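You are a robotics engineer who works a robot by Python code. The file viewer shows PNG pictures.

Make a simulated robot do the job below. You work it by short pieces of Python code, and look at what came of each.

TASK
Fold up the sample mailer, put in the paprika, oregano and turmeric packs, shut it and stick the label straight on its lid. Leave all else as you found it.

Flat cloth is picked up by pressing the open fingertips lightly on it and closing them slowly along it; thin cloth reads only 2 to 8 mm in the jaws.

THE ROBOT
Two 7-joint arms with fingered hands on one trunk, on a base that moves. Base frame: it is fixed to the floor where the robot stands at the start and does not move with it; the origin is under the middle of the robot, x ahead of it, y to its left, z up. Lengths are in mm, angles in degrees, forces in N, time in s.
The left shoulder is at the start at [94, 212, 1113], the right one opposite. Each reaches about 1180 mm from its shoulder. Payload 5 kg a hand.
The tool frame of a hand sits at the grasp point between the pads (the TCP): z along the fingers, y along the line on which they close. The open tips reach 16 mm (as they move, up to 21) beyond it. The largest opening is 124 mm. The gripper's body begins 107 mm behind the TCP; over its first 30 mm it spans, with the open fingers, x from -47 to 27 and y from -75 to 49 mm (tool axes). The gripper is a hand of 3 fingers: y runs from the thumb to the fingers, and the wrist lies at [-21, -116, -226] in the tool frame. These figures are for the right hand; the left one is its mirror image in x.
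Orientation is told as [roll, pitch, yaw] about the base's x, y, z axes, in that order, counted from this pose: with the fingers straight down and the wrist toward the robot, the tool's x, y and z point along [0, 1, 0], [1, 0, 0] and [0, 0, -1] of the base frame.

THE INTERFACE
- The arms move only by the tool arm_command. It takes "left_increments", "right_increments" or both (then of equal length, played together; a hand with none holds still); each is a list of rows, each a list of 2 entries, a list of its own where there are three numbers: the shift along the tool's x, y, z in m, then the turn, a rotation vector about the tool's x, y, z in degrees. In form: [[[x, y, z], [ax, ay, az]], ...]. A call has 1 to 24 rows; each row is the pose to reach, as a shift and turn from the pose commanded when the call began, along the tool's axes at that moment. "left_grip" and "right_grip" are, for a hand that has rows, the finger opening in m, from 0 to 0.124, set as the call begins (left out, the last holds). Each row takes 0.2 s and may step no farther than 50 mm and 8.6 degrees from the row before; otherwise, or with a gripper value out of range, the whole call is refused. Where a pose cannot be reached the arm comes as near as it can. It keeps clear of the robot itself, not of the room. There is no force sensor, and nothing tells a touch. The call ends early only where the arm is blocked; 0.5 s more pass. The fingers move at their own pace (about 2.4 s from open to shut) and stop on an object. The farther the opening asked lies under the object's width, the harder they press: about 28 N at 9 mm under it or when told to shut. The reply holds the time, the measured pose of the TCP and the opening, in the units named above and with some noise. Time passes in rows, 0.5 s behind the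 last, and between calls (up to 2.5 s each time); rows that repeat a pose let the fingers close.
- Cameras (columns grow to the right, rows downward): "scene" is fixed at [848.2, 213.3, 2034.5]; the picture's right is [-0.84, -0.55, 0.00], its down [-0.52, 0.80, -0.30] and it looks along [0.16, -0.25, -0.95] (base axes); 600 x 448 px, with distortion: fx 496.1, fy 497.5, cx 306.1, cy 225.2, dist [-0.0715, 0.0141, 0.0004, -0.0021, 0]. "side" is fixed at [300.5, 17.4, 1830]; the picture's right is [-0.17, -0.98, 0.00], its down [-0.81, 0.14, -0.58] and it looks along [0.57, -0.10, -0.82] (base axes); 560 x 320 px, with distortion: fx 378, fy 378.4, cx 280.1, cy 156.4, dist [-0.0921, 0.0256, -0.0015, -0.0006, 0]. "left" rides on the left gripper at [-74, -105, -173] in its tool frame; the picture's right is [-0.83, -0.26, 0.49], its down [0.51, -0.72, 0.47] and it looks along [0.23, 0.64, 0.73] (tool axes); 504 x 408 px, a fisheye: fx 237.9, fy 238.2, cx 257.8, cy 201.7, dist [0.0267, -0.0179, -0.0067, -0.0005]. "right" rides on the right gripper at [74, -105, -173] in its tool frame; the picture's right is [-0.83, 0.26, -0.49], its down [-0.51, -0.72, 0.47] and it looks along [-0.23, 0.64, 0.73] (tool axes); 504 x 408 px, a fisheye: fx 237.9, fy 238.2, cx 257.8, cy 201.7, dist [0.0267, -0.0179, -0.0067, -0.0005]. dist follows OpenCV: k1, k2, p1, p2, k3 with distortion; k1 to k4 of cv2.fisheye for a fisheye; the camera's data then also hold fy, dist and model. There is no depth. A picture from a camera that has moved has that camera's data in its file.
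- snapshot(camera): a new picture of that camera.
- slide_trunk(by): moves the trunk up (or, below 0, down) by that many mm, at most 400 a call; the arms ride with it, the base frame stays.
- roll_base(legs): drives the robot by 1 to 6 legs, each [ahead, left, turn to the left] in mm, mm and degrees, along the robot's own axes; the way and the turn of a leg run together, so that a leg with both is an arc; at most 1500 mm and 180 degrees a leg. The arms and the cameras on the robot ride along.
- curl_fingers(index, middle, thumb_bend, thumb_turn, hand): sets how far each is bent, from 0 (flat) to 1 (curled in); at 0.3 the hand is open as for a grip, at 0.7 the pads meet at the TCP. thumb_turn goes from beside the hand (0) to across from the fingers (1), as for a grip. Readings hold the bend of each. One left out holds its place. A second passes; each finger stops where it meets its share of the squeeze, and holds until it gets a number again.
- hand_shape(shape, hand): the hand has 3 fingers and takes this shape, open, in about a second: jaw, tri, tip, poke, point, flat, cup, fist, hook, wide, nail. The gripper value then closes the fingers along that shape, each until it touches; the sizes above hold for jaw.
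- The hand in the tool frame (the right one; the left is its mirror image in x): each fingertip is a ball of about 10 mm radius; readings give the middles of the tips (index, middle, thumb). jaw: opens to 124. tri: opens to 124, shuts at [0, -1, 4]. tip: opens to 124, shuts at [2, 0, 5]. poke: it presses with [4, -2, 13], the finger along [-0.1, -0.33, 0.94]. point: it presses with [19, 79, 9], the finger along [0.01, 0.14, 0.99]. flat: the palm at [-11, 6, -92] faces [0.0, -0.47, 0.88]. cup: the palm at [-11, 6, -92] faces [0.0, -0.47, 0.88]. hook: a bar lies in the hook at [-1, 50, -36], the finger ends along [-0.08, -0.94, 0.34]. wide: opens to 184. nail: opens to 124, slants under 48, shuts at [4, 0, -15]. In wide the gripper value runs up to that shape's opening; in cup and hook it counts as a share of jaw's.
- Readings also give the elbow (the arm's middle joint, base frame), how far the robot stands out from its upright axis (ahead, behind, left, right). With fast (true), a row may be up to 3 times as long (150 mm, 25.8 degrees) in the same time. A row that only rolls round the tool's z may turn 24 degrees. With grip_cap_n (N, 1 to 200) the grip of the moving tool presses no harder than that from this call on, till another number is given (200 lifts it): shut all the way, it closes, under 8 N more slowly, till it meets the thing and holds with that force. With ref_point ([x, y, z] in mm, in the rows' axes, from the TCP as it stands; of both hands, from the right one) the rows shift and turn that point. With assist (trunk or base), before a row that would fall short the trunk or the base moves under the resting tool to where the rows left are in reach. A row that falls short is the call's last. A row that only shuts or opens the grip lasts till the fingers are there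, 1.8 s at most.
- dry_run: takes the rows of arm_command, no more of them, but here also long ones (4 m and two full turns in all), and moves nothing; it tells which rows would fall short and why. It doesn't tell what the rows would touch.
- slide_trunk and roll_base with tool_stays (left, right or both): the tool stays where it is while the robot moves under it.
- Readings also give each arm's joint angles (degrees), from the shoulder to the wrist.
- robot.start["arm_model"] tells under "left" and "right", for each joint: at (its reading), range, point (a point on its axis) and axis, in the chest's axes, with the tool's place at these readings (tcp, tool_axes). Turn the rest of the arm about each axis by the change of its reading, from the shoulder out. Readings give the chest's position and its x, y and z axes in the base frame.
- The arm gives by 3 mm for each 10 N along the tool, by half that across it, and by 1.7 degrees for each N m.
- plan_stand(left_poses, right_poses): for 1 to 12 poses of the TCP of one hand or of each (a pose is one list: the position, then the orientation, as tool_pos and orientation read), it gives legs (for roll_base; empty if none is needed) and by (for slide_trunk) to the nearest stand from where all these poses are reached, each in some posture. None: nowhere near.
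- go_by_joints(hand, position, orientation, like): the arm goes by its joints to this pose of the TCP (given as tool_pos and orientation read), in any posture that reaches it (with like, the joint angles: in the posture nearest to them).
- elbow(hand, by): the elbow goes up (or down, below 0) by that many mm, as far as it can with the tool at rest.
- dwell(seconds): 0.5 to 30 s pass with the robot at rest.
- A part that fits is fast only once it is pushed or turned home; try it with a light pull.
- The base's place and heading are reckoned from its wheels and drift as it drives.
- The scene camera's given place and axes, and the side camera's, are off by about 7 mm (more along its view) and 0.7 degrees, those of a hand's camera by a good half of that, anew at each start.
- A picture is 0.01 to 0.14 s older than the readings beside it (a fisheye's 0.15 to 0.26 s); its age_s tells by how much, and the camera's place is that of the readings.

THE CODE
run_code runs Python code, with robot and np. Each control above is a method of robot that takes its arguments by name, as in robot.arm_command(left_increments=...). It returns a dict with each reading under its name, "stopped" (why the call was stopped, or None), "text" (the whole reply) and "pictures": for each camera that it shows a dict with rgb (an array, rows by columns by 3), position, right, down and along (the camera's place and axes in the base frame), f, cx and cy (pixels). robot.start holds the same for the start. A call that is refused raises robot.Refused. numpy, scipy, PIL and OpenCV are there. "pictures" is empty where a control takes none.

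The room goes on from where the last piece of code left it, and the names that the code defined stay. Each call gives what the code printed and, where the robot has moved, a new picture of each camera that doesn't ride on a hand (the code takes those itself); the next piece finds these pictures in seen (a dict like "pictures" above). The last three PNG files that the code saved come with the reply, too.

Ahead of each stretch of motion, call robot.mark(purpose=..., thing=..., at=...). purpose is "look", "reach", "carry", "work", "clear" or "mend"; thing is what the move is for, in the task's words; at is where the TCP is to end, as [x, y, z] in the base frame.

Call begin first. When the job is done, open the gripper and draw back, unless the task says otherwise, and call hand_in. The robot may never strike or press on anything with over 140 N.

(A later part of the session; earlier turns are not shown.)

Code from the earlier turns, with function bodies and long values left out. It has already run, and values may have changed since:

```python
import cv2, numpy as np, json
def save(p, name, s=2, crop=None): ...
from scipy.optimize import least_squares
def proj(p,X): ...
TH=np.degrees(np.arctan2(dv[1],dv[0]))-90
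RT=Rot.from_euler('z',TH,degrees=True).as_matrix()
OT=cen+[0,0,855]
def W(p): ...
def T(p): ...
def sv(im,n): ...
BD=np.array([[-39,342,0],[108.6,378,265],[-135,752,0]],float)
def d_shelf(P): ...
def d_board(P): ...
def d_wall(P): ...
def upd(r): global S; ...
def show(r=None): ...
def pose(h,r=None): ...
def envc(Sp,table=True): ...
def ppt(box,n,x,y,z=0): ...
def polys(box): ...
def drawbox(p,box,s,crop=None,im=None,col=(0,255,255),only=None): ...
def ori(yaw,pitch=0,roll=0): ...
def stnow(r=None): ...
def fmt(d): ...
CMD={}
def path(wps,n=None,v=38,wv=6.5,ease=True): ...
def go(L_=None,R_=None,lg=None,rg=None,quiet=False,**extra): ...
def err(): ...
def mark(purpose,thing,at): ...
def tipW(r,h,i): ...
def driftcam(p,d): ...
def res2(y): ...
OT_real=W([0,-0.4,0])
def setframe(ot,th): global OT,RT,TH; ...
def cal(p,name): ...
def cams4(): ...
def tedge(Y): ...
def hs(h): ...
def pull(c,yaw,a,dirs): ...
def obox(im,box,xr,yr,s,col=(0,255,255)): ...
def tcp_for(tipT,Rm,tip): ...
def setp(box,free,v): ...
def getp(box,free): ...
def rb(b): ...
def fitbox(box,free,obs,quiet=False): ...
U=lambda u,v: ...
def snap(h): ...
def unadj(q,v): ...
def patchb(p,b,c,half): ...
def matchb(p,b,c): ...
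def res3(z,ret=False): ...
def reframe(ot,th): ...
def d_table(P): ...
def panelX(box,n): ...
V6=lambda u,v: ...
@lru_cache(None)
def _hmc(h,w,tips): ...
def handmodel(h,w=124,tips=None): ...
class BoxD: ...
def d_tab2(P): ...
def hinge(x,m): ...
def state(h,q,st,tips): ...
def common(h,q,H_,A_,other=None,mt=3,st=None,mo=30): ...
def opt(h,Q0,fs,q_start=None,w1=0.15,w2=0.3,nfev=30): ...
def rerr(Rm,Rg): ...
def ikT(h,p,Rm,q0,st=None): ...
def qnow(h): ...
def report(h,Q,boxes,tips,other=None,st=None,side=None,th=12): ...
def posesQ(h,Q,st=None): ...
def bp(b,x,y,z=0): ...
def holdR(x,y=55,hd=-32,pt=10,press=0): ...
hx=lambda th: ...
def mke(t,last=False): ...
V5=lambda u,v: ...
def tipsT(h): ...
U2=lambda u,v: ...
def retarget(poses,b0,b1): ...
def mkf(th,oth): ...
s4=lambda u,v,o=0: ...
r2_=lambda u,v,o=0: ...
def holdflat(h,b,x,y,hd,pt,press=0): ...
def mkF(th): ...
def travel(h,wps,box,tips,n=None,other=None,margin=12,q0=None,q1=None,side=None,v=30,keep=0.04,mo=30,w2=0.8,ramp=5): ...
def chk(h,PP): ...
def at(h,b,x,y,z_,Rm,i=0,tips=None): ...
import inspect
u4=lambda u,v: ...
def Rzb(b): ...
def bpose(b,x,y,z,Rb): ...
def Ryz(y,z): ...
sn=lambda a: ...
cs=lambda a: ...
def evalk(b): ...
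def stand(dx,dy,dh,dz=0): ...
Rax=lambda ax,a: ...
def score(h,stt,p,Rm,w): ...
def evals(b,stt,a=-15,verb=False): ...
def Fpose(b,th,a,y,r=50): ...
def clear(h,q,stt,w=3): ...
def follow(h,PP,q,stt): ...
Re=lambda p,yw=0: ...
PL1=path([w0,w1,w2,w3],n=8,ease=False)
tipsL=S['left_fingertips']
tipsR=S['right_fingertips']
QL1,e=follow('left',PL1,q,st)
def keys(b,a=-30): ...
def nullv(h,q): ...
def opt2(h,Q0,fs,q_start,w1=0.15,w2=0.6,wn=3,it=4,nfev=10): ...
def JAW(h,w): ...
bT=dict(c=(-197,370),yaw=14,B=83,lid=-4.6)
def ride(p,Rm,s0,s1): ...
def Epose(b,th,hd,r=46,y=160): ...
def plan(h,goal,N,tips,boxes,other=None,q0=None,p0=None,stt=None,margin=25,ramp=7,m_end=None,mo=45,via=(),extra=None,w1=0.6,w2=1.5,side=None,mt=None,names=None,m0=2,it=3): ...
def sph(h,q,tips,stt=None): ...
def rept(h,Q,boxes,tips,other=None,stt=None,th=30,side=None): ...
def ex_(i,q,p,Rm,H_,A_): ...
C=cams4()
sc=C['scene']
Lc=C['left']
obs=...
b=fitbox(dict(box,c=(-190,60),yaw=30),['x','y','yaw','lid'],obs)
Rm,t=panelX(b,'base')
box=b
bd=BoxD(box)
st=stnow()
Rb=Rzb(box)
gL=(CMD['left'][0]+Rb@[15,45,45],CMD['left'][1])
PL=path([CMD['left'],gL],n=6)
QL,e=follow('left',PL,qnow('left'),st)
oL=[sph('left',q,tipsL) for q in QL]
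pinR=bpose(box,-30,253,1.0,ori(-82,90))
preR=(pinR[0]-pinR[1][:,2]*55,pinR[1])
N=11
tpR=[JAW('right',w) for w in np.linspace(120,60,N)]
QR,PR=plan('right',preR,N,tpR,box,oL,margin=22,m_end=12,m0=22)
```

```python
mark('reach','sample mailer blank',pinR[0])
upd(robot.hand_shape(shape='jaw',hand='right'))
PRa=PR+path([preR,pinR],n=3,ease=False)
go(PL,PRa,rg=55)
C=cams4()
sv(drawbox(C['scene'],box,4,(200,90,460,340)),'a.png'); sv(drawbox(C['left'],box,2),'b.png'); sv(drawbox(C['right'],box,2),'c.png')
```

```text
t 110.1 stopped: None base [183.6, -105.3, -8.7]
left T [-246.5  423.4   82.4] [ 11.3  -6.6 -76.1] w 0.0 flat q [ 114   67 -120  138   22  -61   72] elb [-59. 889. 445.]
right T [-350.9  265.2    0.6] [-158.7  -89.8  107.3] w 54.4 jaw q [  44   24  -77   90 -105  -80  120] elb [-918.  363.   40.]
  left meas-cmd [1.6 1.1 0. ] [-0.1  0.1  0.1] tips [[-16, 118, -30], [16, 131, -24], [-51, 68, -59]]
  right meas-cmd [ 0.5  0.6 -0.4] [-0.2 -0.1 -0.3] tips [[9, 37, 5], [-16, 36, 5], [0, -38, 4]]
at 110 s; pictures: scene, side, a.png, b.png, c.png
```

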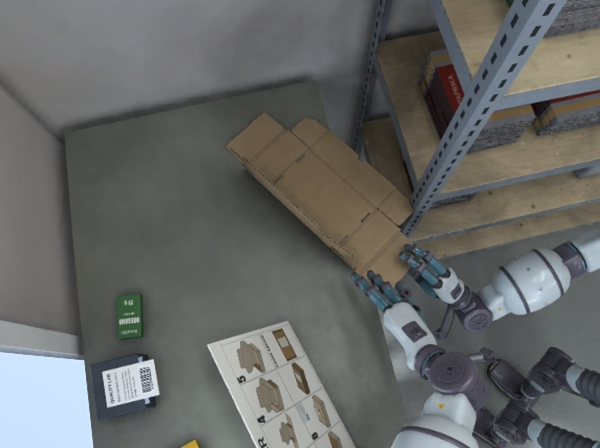

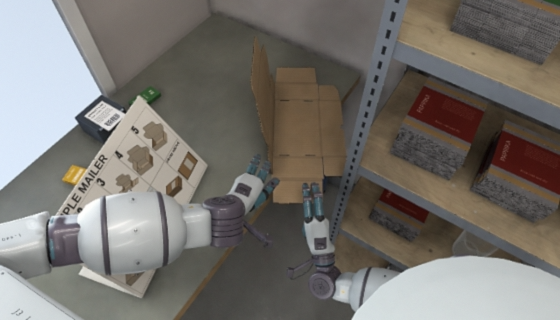

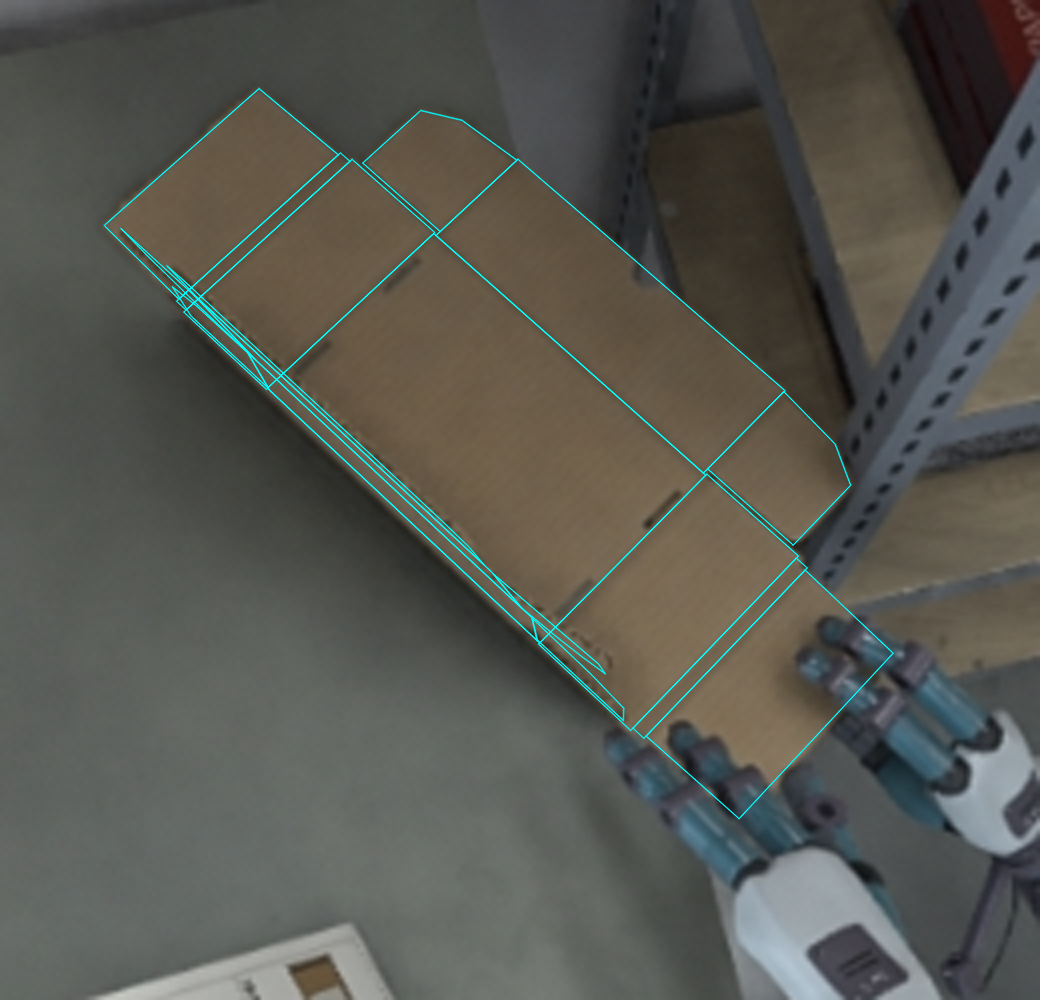

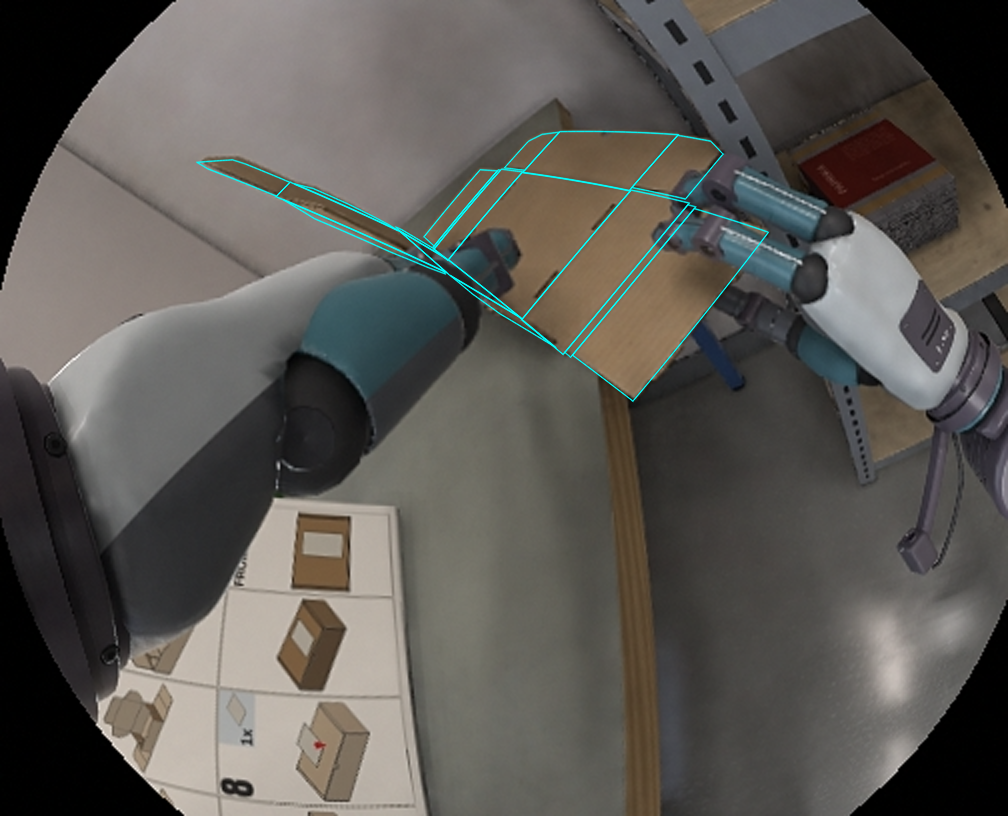

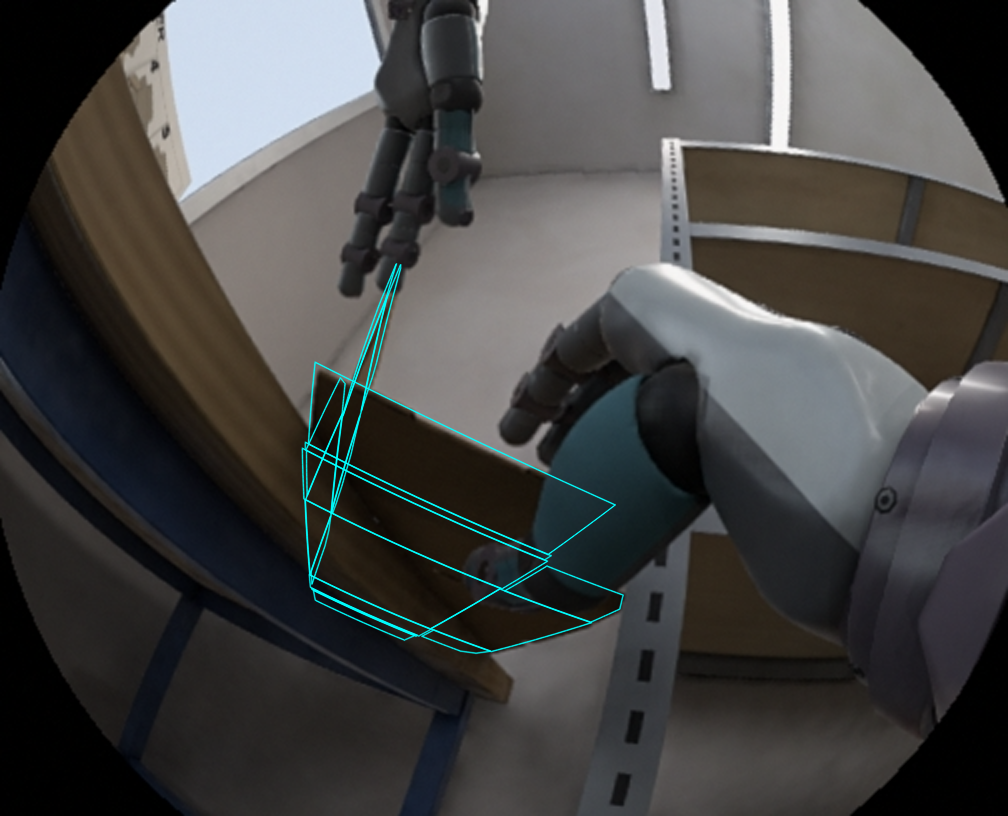

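```python
def boxride(b,s0,s1):
    p,Rm=ride(np.array([*b['c'],0]),Rzb(b),s0,s1); return dict(b,c=tuple(p[:2]),yaw=np.degrees(np.arctan2(Rm[1,0],Rm[0,0])))
def boxenv(b):
    P=np.concatenate([np.concatenate([a+(c-a)*np.linspace(0,1,8)[:,None] for a,c in zip(pg,np.roll(pg,-1,0))]) for pg in polys(b).values()])
    return dict(shelf=d_shelf(P).min(),board=d_board(P).min(),wall=d_wall(P).min())
for f in(0,.1,.2,.4,.6,.8,1):
    s1=stand(-50*f,200*f,9*f); b1=boxride(box,st,s1)
    print(f,rb(b1),fmt(boxenv(b1)),'L',fmt(envc(sph('left',qnow('left'),tipsL,s1))),'R',fmt(envc(sph('right',qnow('right'),JAW('right',3),s1))))
mark('reach','sample mailer blank',pinR[0])
go(None,[pinR],rg=0)
```

```text
0 {'c': (-195.9, 62.9), 'yaw': 30.9, 'B': 83.2, 'lid': -4.8, 'dL': 3.0} shelf:19 board:201 wall:78 L shelf:217 board:100 wall:428 table:112 R shelf:86 board:304 wall:526 table:81
0.1 {'c': (-189.7, 91.4), 'yaw': 31.8, 'B': 83.2, 'lid': -4.8, 'dL': 3.0} shelf:24 board:183 wall:108 L shelf:240 board:108 wall:435 table:112 R shelf:103 board:295 wall:550 table:79
0.2 {'c': (-183.7, 120.0), 'yaw': 32.7, 'B': 83.2, 'lid': -4.8, 'dL': 3.0} shelf:33 board:165 wall:138 L shelf:264 board:121 wall:443 table:112 R shelf:120 board:286 wall:567 table:77
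0.4 {'c': (-172.0, 177.8), 'yaw': 34.5, 'B': 83.2, 'lid': -4.8, 'dL': 3.0} shelf:66 board:127 wall:200 L shelf:309 board:146 wall:460 table:112 R shelf:155 board:269 wall:602 table:73
0.6 {'c': (-160.9, 236.3), 'yaw': 36.3, 'B': 83.2, 'lid': -4.8, 'dL': 3.0} shelf:105 board:85 wall:262 L shelf:357 board:156 wall:477 table:112 R shelf:190 board:252 wall:637 table:70
0.8 {'c': (-150.4, 295.5), 'yaw': 38.1, 'B': 83.2, 'lid': -4.8, 'dL': 3.0} shelf:146 board:43 wall:325 L shelf:407 board:142 wall:494 table:112 R shelf:226 board:235 wall:673 table:67
1 {'c': (-140.6, 355.2), 'yaw': 39.9, 'B': 83.2, 'lid': -4.8, 'dL': 3.0} shelf:189 board:5 wall:352 L shelf:460 board:129 wall:512 table:112 R shelf:262 board:219 wall:709 table:65
t 112.7 stopped: None base [183.6, -105.3, -8.7]
left T [-246.5  423.6   82.5] [ 11.3  -6.6 -76.1] w 0.0 flat q [ 114   67 -120  138   22  -61   72] elb [-59. 889. 445.]
code19:72: UserWarning: Gimbal lock detected. Setting third angle to zero since it is not possible to uniquely determine all angles.
  if not quiet: show(); err()
right T [-351.   265.5    0.8] [-51.4 -90.    0. ] w 0.0 jaw q [  44   24  -77   90 -105  -80  120] elb [-918.  363.   40.]
  left meas-cmd [1.6 1.2 0.1] [-0.1  0.1  0.1] tips [[-16, 118, -30], [16, 131, -24], [-51, 68, -59]]
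  right meas-cmd [ 0.4  0.9 -0.2] [-0.  -0.  -0.3] tips [[8, 6, 5], [-16, 6, 5], [0, -12, 3]]
at 113 s; pictures: scene, side
```

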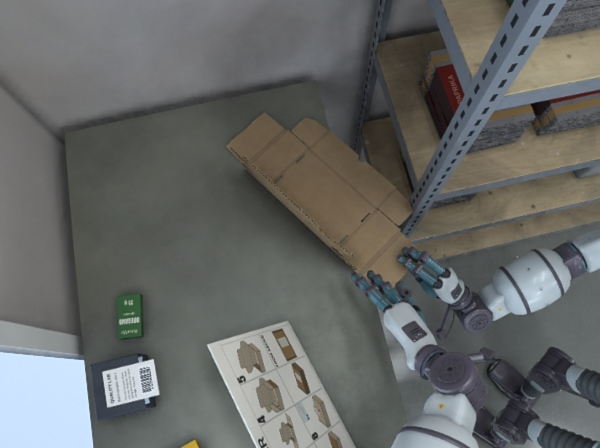

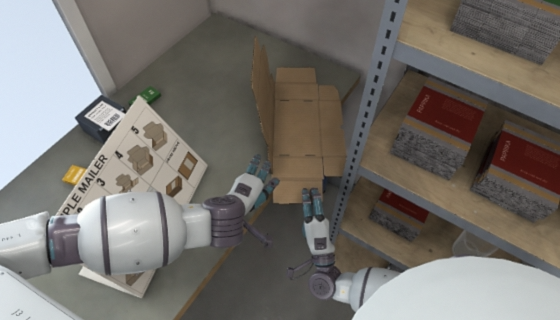

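```python
D=(-95,195,8)
for f in(0,.1,.2,.3,.4,.6,.8,1):
    s1=stand(D[0]*f,D[1]*f,D[2]*f); b1=boxride(box,st,s1)
    print(f,rb(b1),fmt(boxenv(b1)),'L',fmt(envc(sph('left',qnow('left'),tipsL,s1))),'R',fmt(envc(sph('right',qnow('right'),JAW('right',3),s1))))
st3=stand(*D); PS=np.arange(0,61,10)
r=evals(bT,st3,verb=True)
```

```text
0 {'c': (-195.9, 62.9), 'yaw': 30.9, 'B': 83.2, 'lid': -4.8, 'dL': 3.0} shelf:19 board:201 wall:78 L shelf:217 board:100 wall:428 table:112 R shelf:86 board:304 wall:526 table:81
0.1 {'c': (-195.4, 89.9), 'yaw': 31.7, 'B': 83.2, 'lid': -4.8, 'dL': 3.0} shelf:19 board:189 wall:106 L shelf:237 board:111 wall:440 table:112 R shelf:103 board:300 wall:550 table:84
0.2 {'c': (-195.1, 117.1), 'yaw': 32.5, 'B': 83.2, 'lid': -4.8, 'dL': 3.0} shelf:22 board:176 wall:135 L shelf:255 board:126 wall:452 table:112 R shelf:120 board:297 wall:566 table:87
0.3 {'c': (-194.9, 144.4), 'yaw': 33.3, 'B': 83.2, 'lid': -4.8, 'dL': 3.0} shelf:33 board:163 wall:163 L shelf:272 board:142 wall:464 table:112 R shelf:136 board:294 wall:583 table:91
0.4 {'c': (-194.8, 171.8), 'yaw': 34.1, 'B': 83.2, 'lid': -4.8, 'dL': 3.0} shelf:44 board:148 wall:192 L shelf:292 board:158 wall:476 table:112 R shelf:154 board:290 wall:600 table:94
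0.6 {'c': (-194.9, 227.1), 'yaw': 35.7, 'B': 83.2, 'lid': -4.8, 'dL': 3.0} shelf:72 board:119 wall:251 L shelf:333 board:185 wall:502 table:112 R shelf:188 board:284 wall:635 table:101
0.8 {'c': (-195.5, 282.9), 'yaw': 37.3, 'B': 83.2, 'lid': -4.8, 'dL': 3.0} shelf:102 board:84 wall:310 L shelf:378 board:180 wall:527 table:113 R shelf:222 board:278 wall:669 table:109
1 {'c': (-196.5, 339.2), 'yaw': 38.9, 'B': 83.2, 'lid': -4.8, 'dL': 3.0} shelf:136 board:50 wall:369 L shelf:426 board:175 wall:553 table:113 R shelf:257 board:273 wall:704 table:117
lpre 65 lim [ 32  -2  -8 128 -25 -95  70]
lears0 62 board [ 27  -1  -9 119 -25 -78  80]
lears1 94 board [ 36   5 -17 109 -23 -81  91]
lfl0 86 lim [  6   4  12 123  53 -50 -45]
lfl1 91 lim [ 17   8   9 121  50 -52 -36]
lfl2 92 table [ 30   1   7 112  45 -51 -37]
lfl3 96 lim [ 38   1   3 108  29 -70 -26]
lfl4 93 lim [ 45   0   0 101  16 -91 -22]
rF0 35 shelf [  48    1    1   47  140  -70 -130]
rF45 35 shelf [ 45   1   1  82  70 -56 -77]
rF90 84 shelf [ 62   0 -15  77  28 -80 -48]
rF118 102 q4 [ 85   4 -55  54  43 -84 -32]
rears0 56 q4 [ 81  -7 -15  39  23 -63 -56]
rears1 94 board [ 75   2 -36  58  33 -67 -39]
rfl0 58 q4 [ 77  -8 -17  39 -19 -54  60]
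rfl2 127 lim [ 82   9 -54  67  20 -79  76]
rfl4 120 q4 [ 79   7 -56  60  18 -70  77]
rpin 56 shelf [ 41   1   1  58 -25  55  31]
at 113 s; pictures: none, as the robot has not moved
```

```python
st_before=stnow(); box_before=dict(box); pr_before=pose('right')
mark('carry','sample mailer blank',ride(*pinR,st,st3)[0])
cm0={h:CMD[h] for h in CMD}
r=upd(robot.roll_base(legs=[[-213,40,8]]))
print(r['text'])
st=stnow()
for h in CMD: CMD[h]=ride(*cm0[h],st_before,st)
show(); err()
box=boxride(box_before,st_before,st); print(rb(box))
C=cams4()
sv(drawbox(C['scene'],box,4,(240,170,520,420)),'a.png'); sv(drawbox(C['left'],box,2),'b.png'); sv(drawbox(C['side'],box,4,(150,60,400,320)),'c.png')
```

```text
clock: 114.8
left_tool_pos: [533.0, 169.5, 934.2]
left_orientation: [11.2, -6.5, -19.5]
left_grip_width: 0.0
left_shape: flat
left_bend: [0.0, 0.0, 0.7, 0.0]
left_fingertips: [[-16.1, 118.2, -30.4], [15.7, 131.2, -24.5], [-51.1, 68.4, -58.8]]
left_joint angles: [113.9, 66.8, -120.1, 138.1, 22.0, -61.4, 72.1]
left_elbow: [249.7, 584.9, 1297.4]
right_tool_pos: [607.0, -4.3, 852.5]
right_orientation: [-177.1, -89.7, -177.4]
right_grip_width: 0.0
right_shape: jaw
right_bend: [0.7, 0.71, 0.69, 1.0]
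right_fingertips: [[10.4, 4.9, 4.7], [-15.4, 5.6, 3.8], [1.4, -11.6, 2.7]]
right_joint angles: [43.7, 23.5, -77.4, 89.5, -105.3, -79.5, 119.9]
right_elbow: [214.7, -426.2, 891.9]
trunk travel left (down, up): [-492.0, 72.0]
robot x, y, heading: [-22.4, -51.3, -0.2]
stands out: [694.0, 260.0, 723.0, 456.0]
chest position: [10.9, -52.8, 1310.9]
chest axes: [[0.9357, -0.0028, -0.3527], [0.0029, 1.0, -0.0002], [0.3527, -0.0008, 0.9357]]
t 114.8 stopped: None base [-22.4, -51.3, -0.2]
left T [-301.   690.    82.2] [ 11.2  -6.5 -67.7] w 0.0 flat q [ 114   67 -120  138   22  -61   72] elb [-180. 1178.  445.]
right T [-381.2  519.     0.5] [-177.1  -89.7  134.4] w 0.0 jaw q [  44   24  -77   90 -105  -80  120] elb [-957.  530.   40.]
  left meas-cmd [-0.7  0.  -0.3] [-0.   0.2  0.1] tips [[-16, 118, -30], [16, 131, -24], [-51, 68, -59]]
  right meas-cmd [-1.6  0.1 -0.7] [-0.2 -0.2  0.1] tips [[10, 5, 5], [-15, 6, 4], [1, -12, 3]]
{'c': (-196.3, 341.8), 'yaw': 39.2, 'B': 83.2, 'lid': -4.8, 'dL': 3.0}
at 115 s; pictures: scene, side, a.png, b.png, c.png
```

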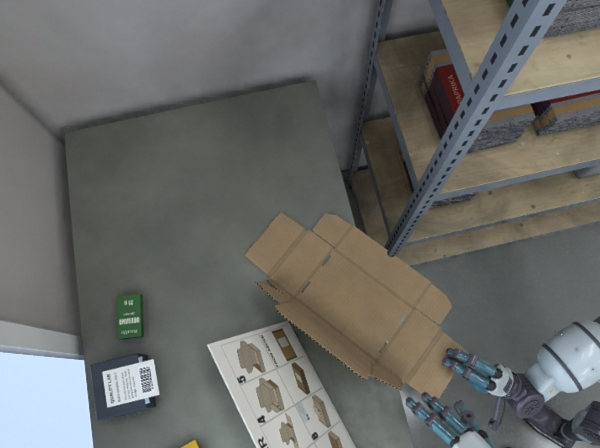

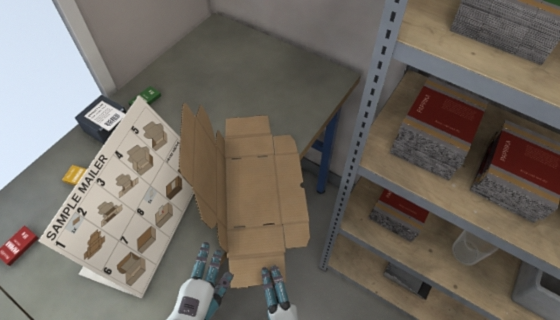

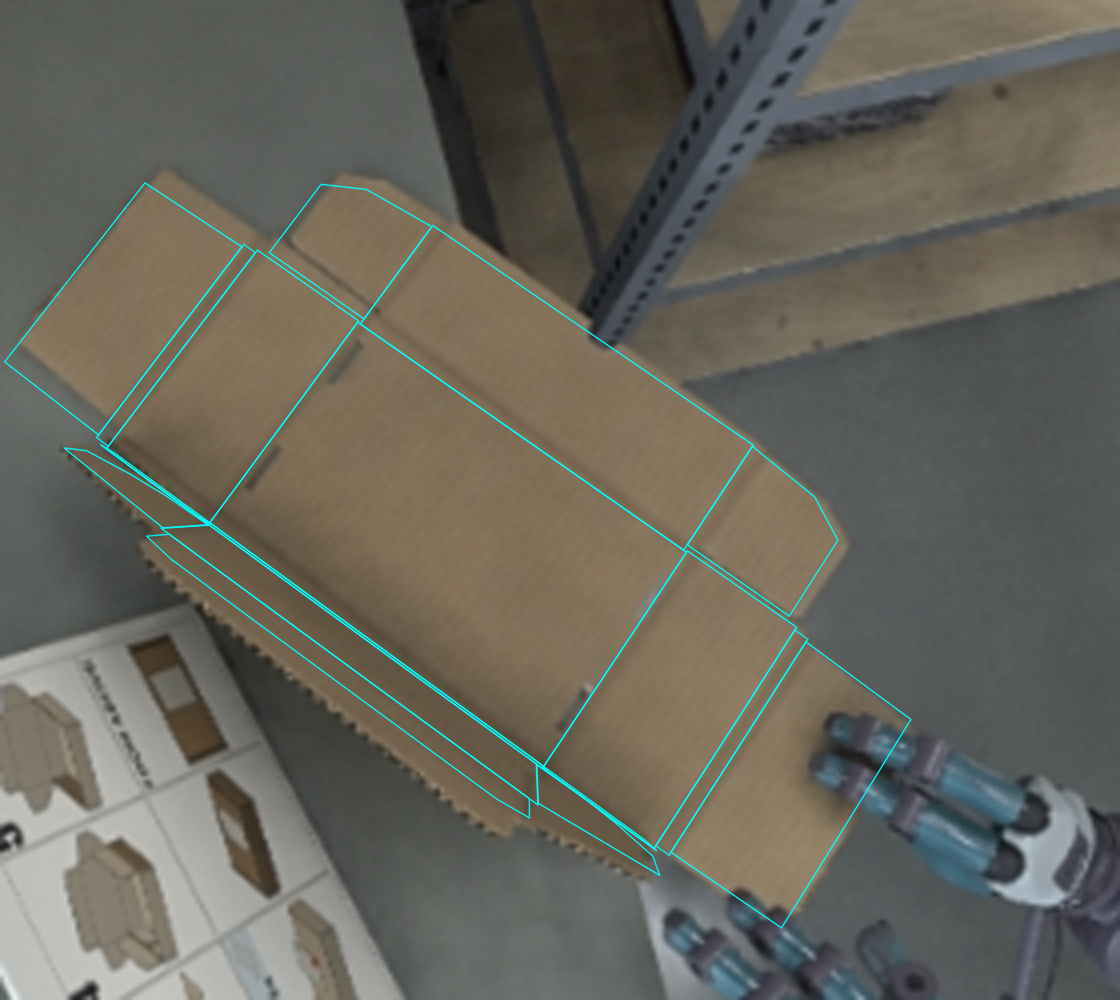

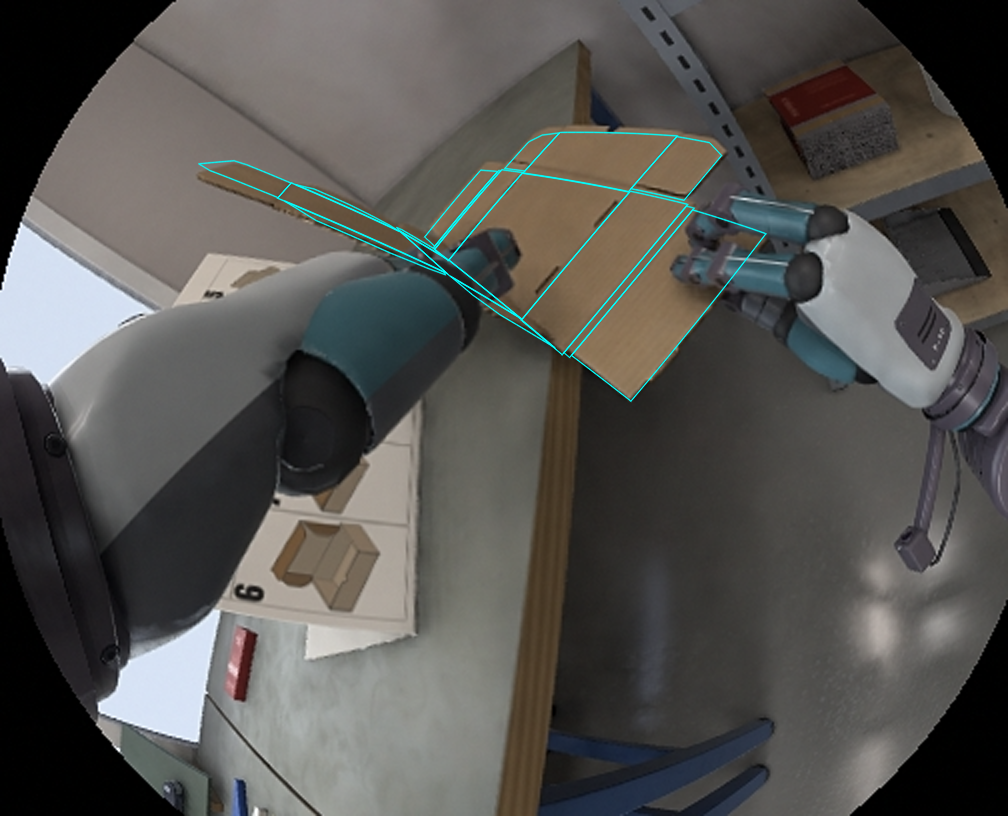

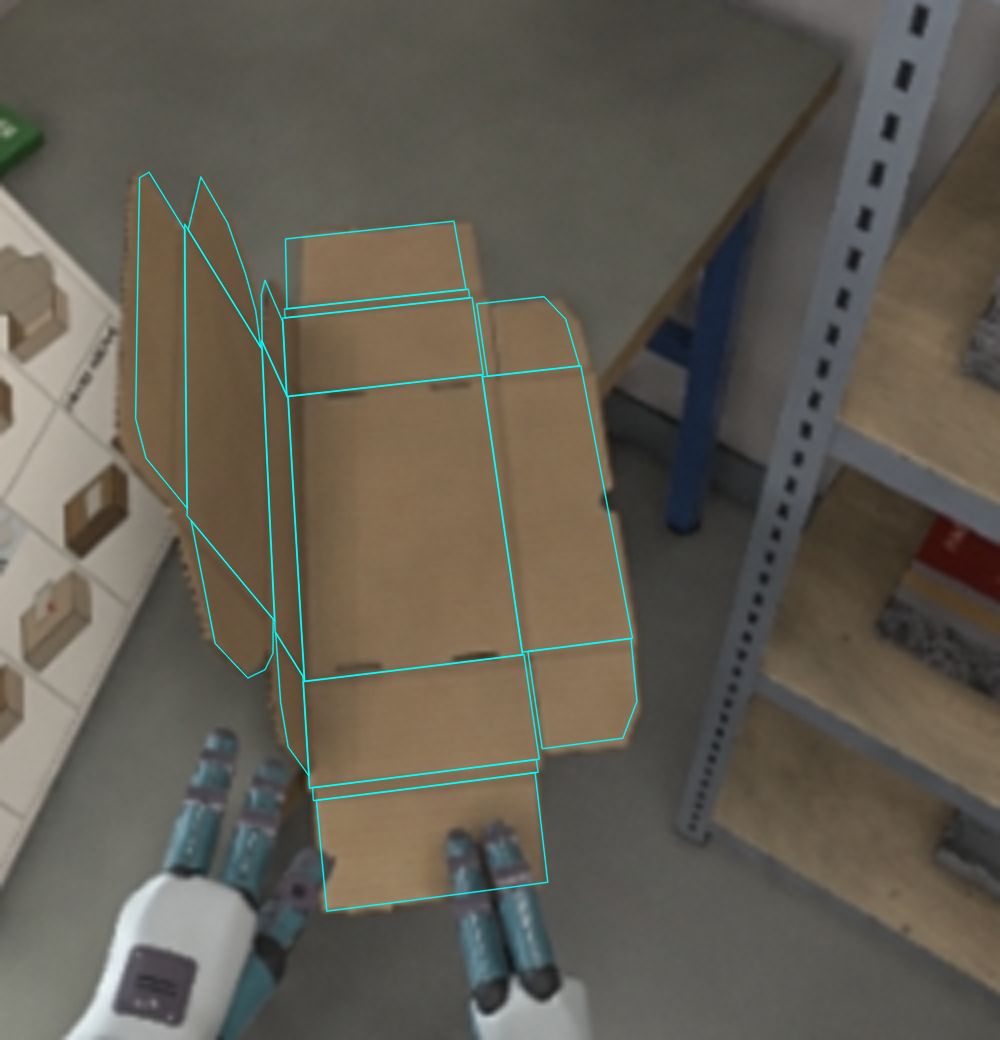

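```python
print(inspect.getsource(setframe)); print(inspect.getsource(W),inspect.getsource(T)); print(OT,TH,OT_real,BD)
C=cams4(); sc=C['scene']; Lc=C['left']; Rc=C['right']; sd=C['side']
save(sc,'a.png',4,(240,200,520,430)); save(Lc,'b.png',2.5); save(sd,'c.png',4,(150,85,400,320))
```

```text
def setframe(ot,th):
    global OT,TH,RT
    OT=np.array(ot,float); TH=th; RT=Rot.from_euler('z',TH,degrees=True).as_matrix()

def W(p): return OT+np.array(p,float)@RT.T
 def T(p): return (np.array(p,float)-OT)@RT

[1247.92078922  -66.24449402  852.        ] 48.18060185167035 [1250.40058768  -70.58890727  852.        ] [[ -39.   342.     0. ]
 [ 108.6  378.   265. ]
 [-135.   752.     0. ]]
at 115 s; pictures: a.png, b.png, c.png
```

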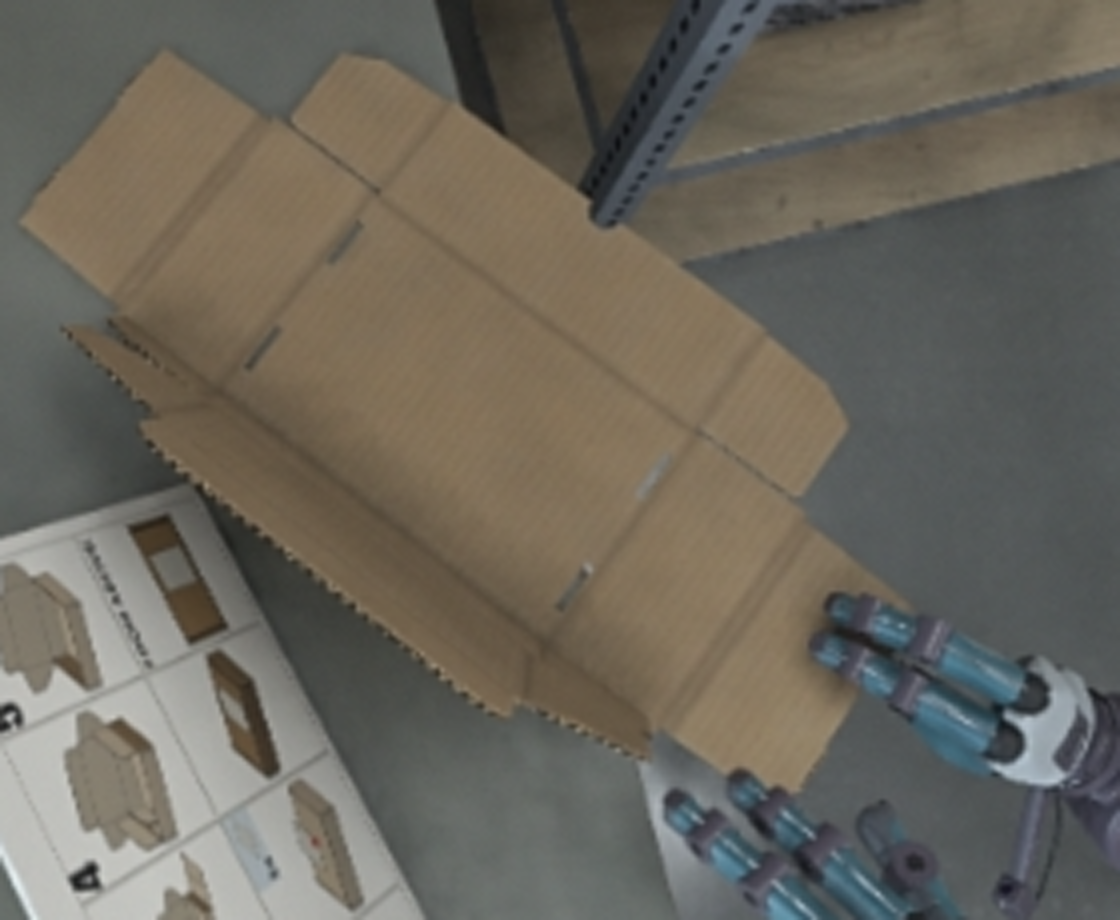

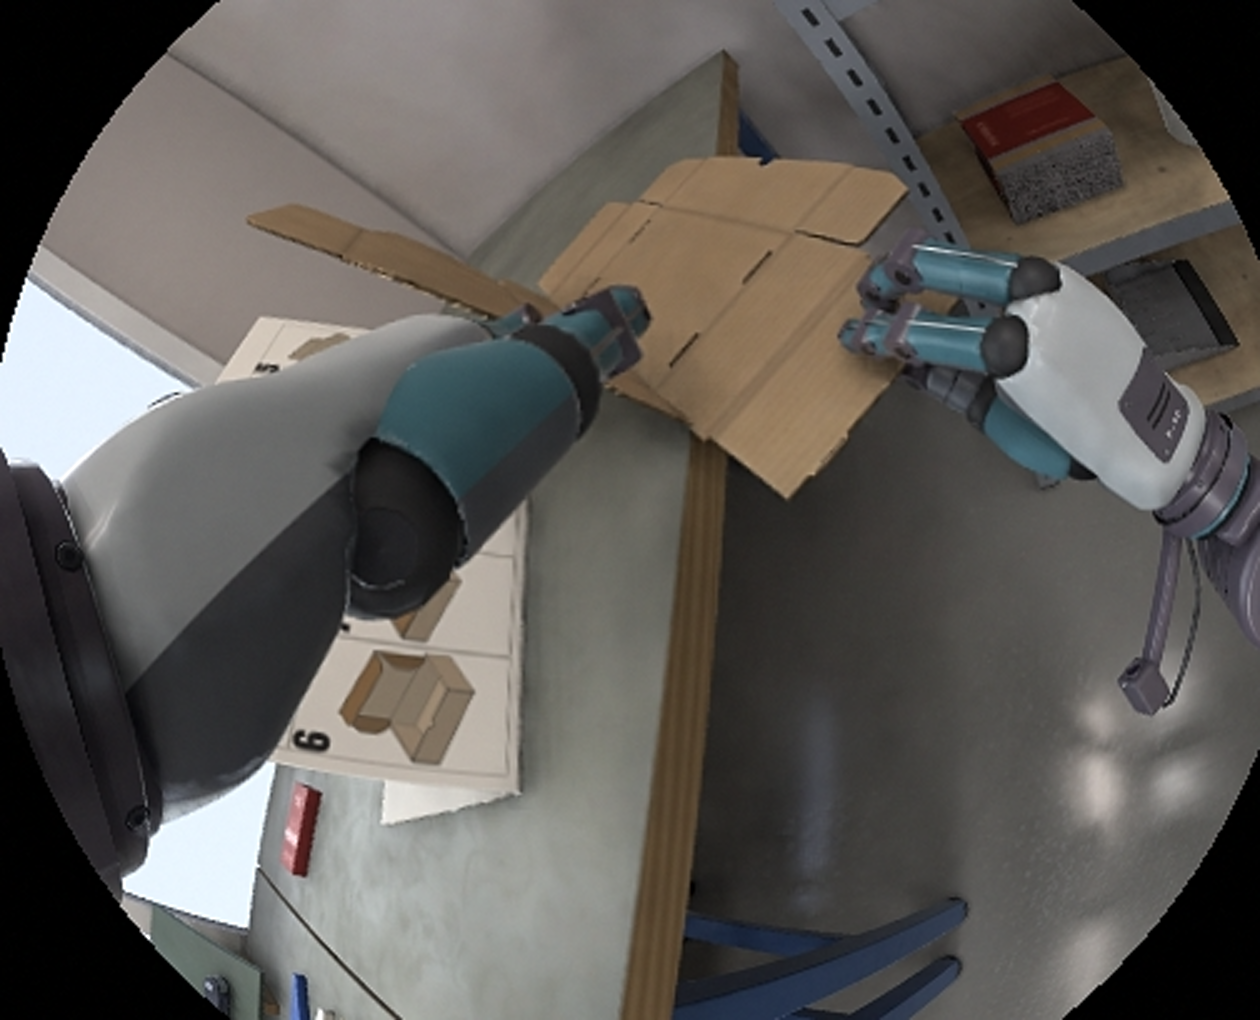

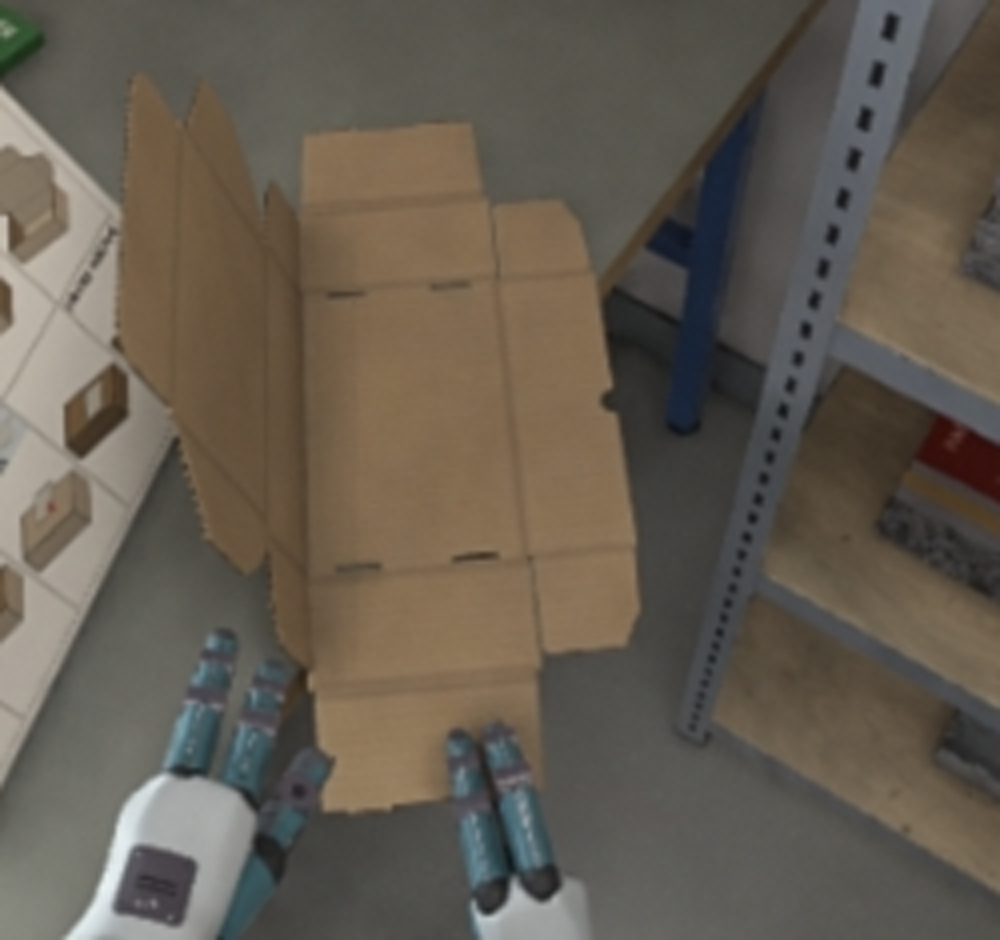

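```python
uc=lambda x0,y0,s:(lambda u,v:np.array([x0+(u+.5)/s-.5,y0+(v+.5)/s-.5]))
a_=uc(240,200,4); c_=uc(150,85,4)
obsF=[(sc,'base',(40.5,115.3),a_(575,587)),(sc,'base',(-40.5,115.3),a_(654,477)),(sc,'base',(40.5,-115.3),a_(263,348)),(sc,'base',(-40.5,-115.3),a_(346,243)),(sc,'IR',(-71,-280),a_(164,48)),(sc,'IR',(71,-280),a_(19,221)),(sc,'eFL',(-135,190),a_(849,425)),(sc,'eFL',(-80,190),a_(801,498)),(sc,'tuck',(374,88),a_(503,718)),(sc,'IL',(71,280),a_(795,793)),
 (sd,'base',(40.5,115.3),c_(358,568)),(sd,'base',(-40.5,115.3),c_(476,557)),(sd,'base',(40.5,-115.3),c_(346,295)),(sd,'base',(-40.5,-115.3),c_(450,286)),(sd,'IR',(71,-280),c_(304,136)),(sd,'IR',(-71,-280),c_(471,122)),(sd,'IL',(71,280),c_(323,810)),(sd,'eFL',(-80,190),c_(542,652)),(sd,'eBR',(135,-190),c_(272,181)),(sd,'tuck',(374,88),c_(118,341))]
obsH=[(Lc,'IL',(71,280),U(787,499)),(Lc,'base',(40.5,115.3),U(684,350)),(Lc,'base',(-40.5,115.3),U(757,267)),(Lc,'eFL',(-135,190),U(909,188)),(Lc,'eFL',(-80,190),U(859,244)),(Lc,'tuck',(374,88),U(247,219))]
def fitdrift(box,free,obsF,obsH,ptsH=(),tipsF=()):
    v0=np.r_[getp(box,free),0,0,0]; piv=np.array([-300,500,0.])
    def M(v): return Rax('z',v[-1]),np.array([v[-3],v[-2],0])
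    def f(v):
        b=setp(box,free,v[:-3]); Rm,t=M(v); fw=lambda X:piv+Rm@(X-piv)+t; bw=lambda X:piv+Rm.T@(X-piv-t)   # fw: believed -> true
        r=[proj(p,W(ppt(b,n,*q)))[0]-uv for p,n,q,uv in obsF]+[proj(p,W(bw(ppt(b,n,*q))))[0]-uv for p,n,q,uv in obsH]
        r+=[0.7*(proj(p,W(bw(np.array(X,float))))[0]-uv) for p,X,uv in ptsH]+[0.5*(proj(p,W(fw(np.array(X,float))))[0]-uv) for p,X,uv in tipsF]
        return np.r_[np.concatenate(r),(v-v0)*0.01]
    so=least_squares(f,v0,loss='soft_l1'); v=so.x; b=setp(box,free,v[:-3]); print(rb(b),'drift',v[-3:].round(2)); print(so.fun[:-len(v)].reshape(-1,2).round(1).tolist())
    Rm,t=M(v); RTn=RT@Rm.T; OTn=W(piv+Rm.T@(-piv-t)); return b,OTn,TH-v[-1]
tl,tr=tipsT('left'),tipsT('right')
tipsF=[(sc,tr[0],a_(823,646)),(sc,tr[1],a_(836,604)),(sd,tr[0],c_(459,741)),(sd,tr[1],c_(497,735)),(sc,tl[1],a_(677,802)),(sc,tl[0],a_(741,783)),(sd,tl[1],c_(221,640)),(sd,tl[0],c_(270,673))]
ptsH=[(Lc,(-272,-275,0),U(723,50)),(Lc,BD[2],U(521,793)),(Lc,BD[1],U(260,318))]
b,OTn,THn=fitdrift(box,['x','y','yaw','B','lid','F'],obsF,obsH,ptsH,tipsF); print(OTn,THn)
```

```text
{'c': (-203.4, 339.9), 'yaw': 37.6, 'B': 77.3, 'lid': -0.8, 'dL': 3.0, 'F': 2.2} drift [0.81 2.47 0.12]
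[[0.3, -0.2], [0.3, -0.6], [-0.1, -0.3], [-0.5, -0.1], [0.1, 0.2], [0.2, 0.6], [-0.1, -0.4], [-1.0, 0.0], [-6.1, -4.9], [-3.5, 4.1], [0.4, 0.4], [-0.0, 0.4], [-0.0, 0.2], [-0.1, 0.2], [-0.5, 0.3], [-0.1, 0.2], [0.3, 0.4], [0.6, 0.6], [-0.0, -0.3], [-0.6, -4.9], [0.5, -0.3], [0.8, 0.5], [0.9, 0.3], [-0.3, 0.1], [0.9, 0.9], [-1.1, -0.3], [-0.1, -0.4], [-1.9, 0.8], [-0.4, 0.0], [0.1, -0.0], [1.0, 0.2], [0.1, 0.9], [0.2, 0.4], [0.5, 0.8], [0.5, 0.7], [0.1, 1.1], [-0.0, 0.8]]
[1248.99030485  -69.65704753  852.        ] 48.06413399141121
at 115 s; pictures: none, as the robot has not moved
```

```python
reframe(OTn,THn); st=stnow()
C=cams4(); sc=C['scene']; Lc=C['left']; Rc=C['right']; sd=C['side']
obs=[(sc if p is obsF[0][0] else sd,n,q,uv) for p,n,q,uv in obsF if n not in('tuck','IL')]+[(Lc,n,q,uv) for p,n,q,uv in obsH]+[(sc,'tuck',(360,105),a_(503,718)),(sd,'tuck',(374,-88),c_(133,76))]
b=fitbox(b,['x','y','yaw','B','lid','F','tuck'],obs); box=b
sv(drawbox(sc,b,4,(240,200,520,430)),'a.png'); sv(drawbox(Lc,b,2.5),'b.png'); sv(drawbox(sd,b,4,(150,85,400,320)),'c.png')
```

```text
{'c': (-203.0, 339.3), 'yaw': 37.5, 'B': 76.2, 'lid': -4.0, 'dL': 3.0, 'F': 2.4, 'tuck': 14.5} res [[-0.1, -0.3], [0.1, -0.6], [-0.2, -0.6], [-0.5, -0.4], [0.2, -0.2], [0.1, 0.0], [-0.3, -0.3], [-1.3, 0.1], [0.3, 0.2], [-0.2, 0.2], [0.1, -0.0], [0.1, -0.0], [-0.2, 0.1], [0.2, 0.1], [0.4, 0.5], [-0.1, -0.5], [-0.4, -0.2], [0.5, 0.5], [0.6, 0.3], [-0.6, 0.2], [0.5, 1.1], [-0.0, -0.2], [0.8, 0.3], [-0.3, 1.0]]
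at 115 s; pictures: a.png, b.png, c.png
```

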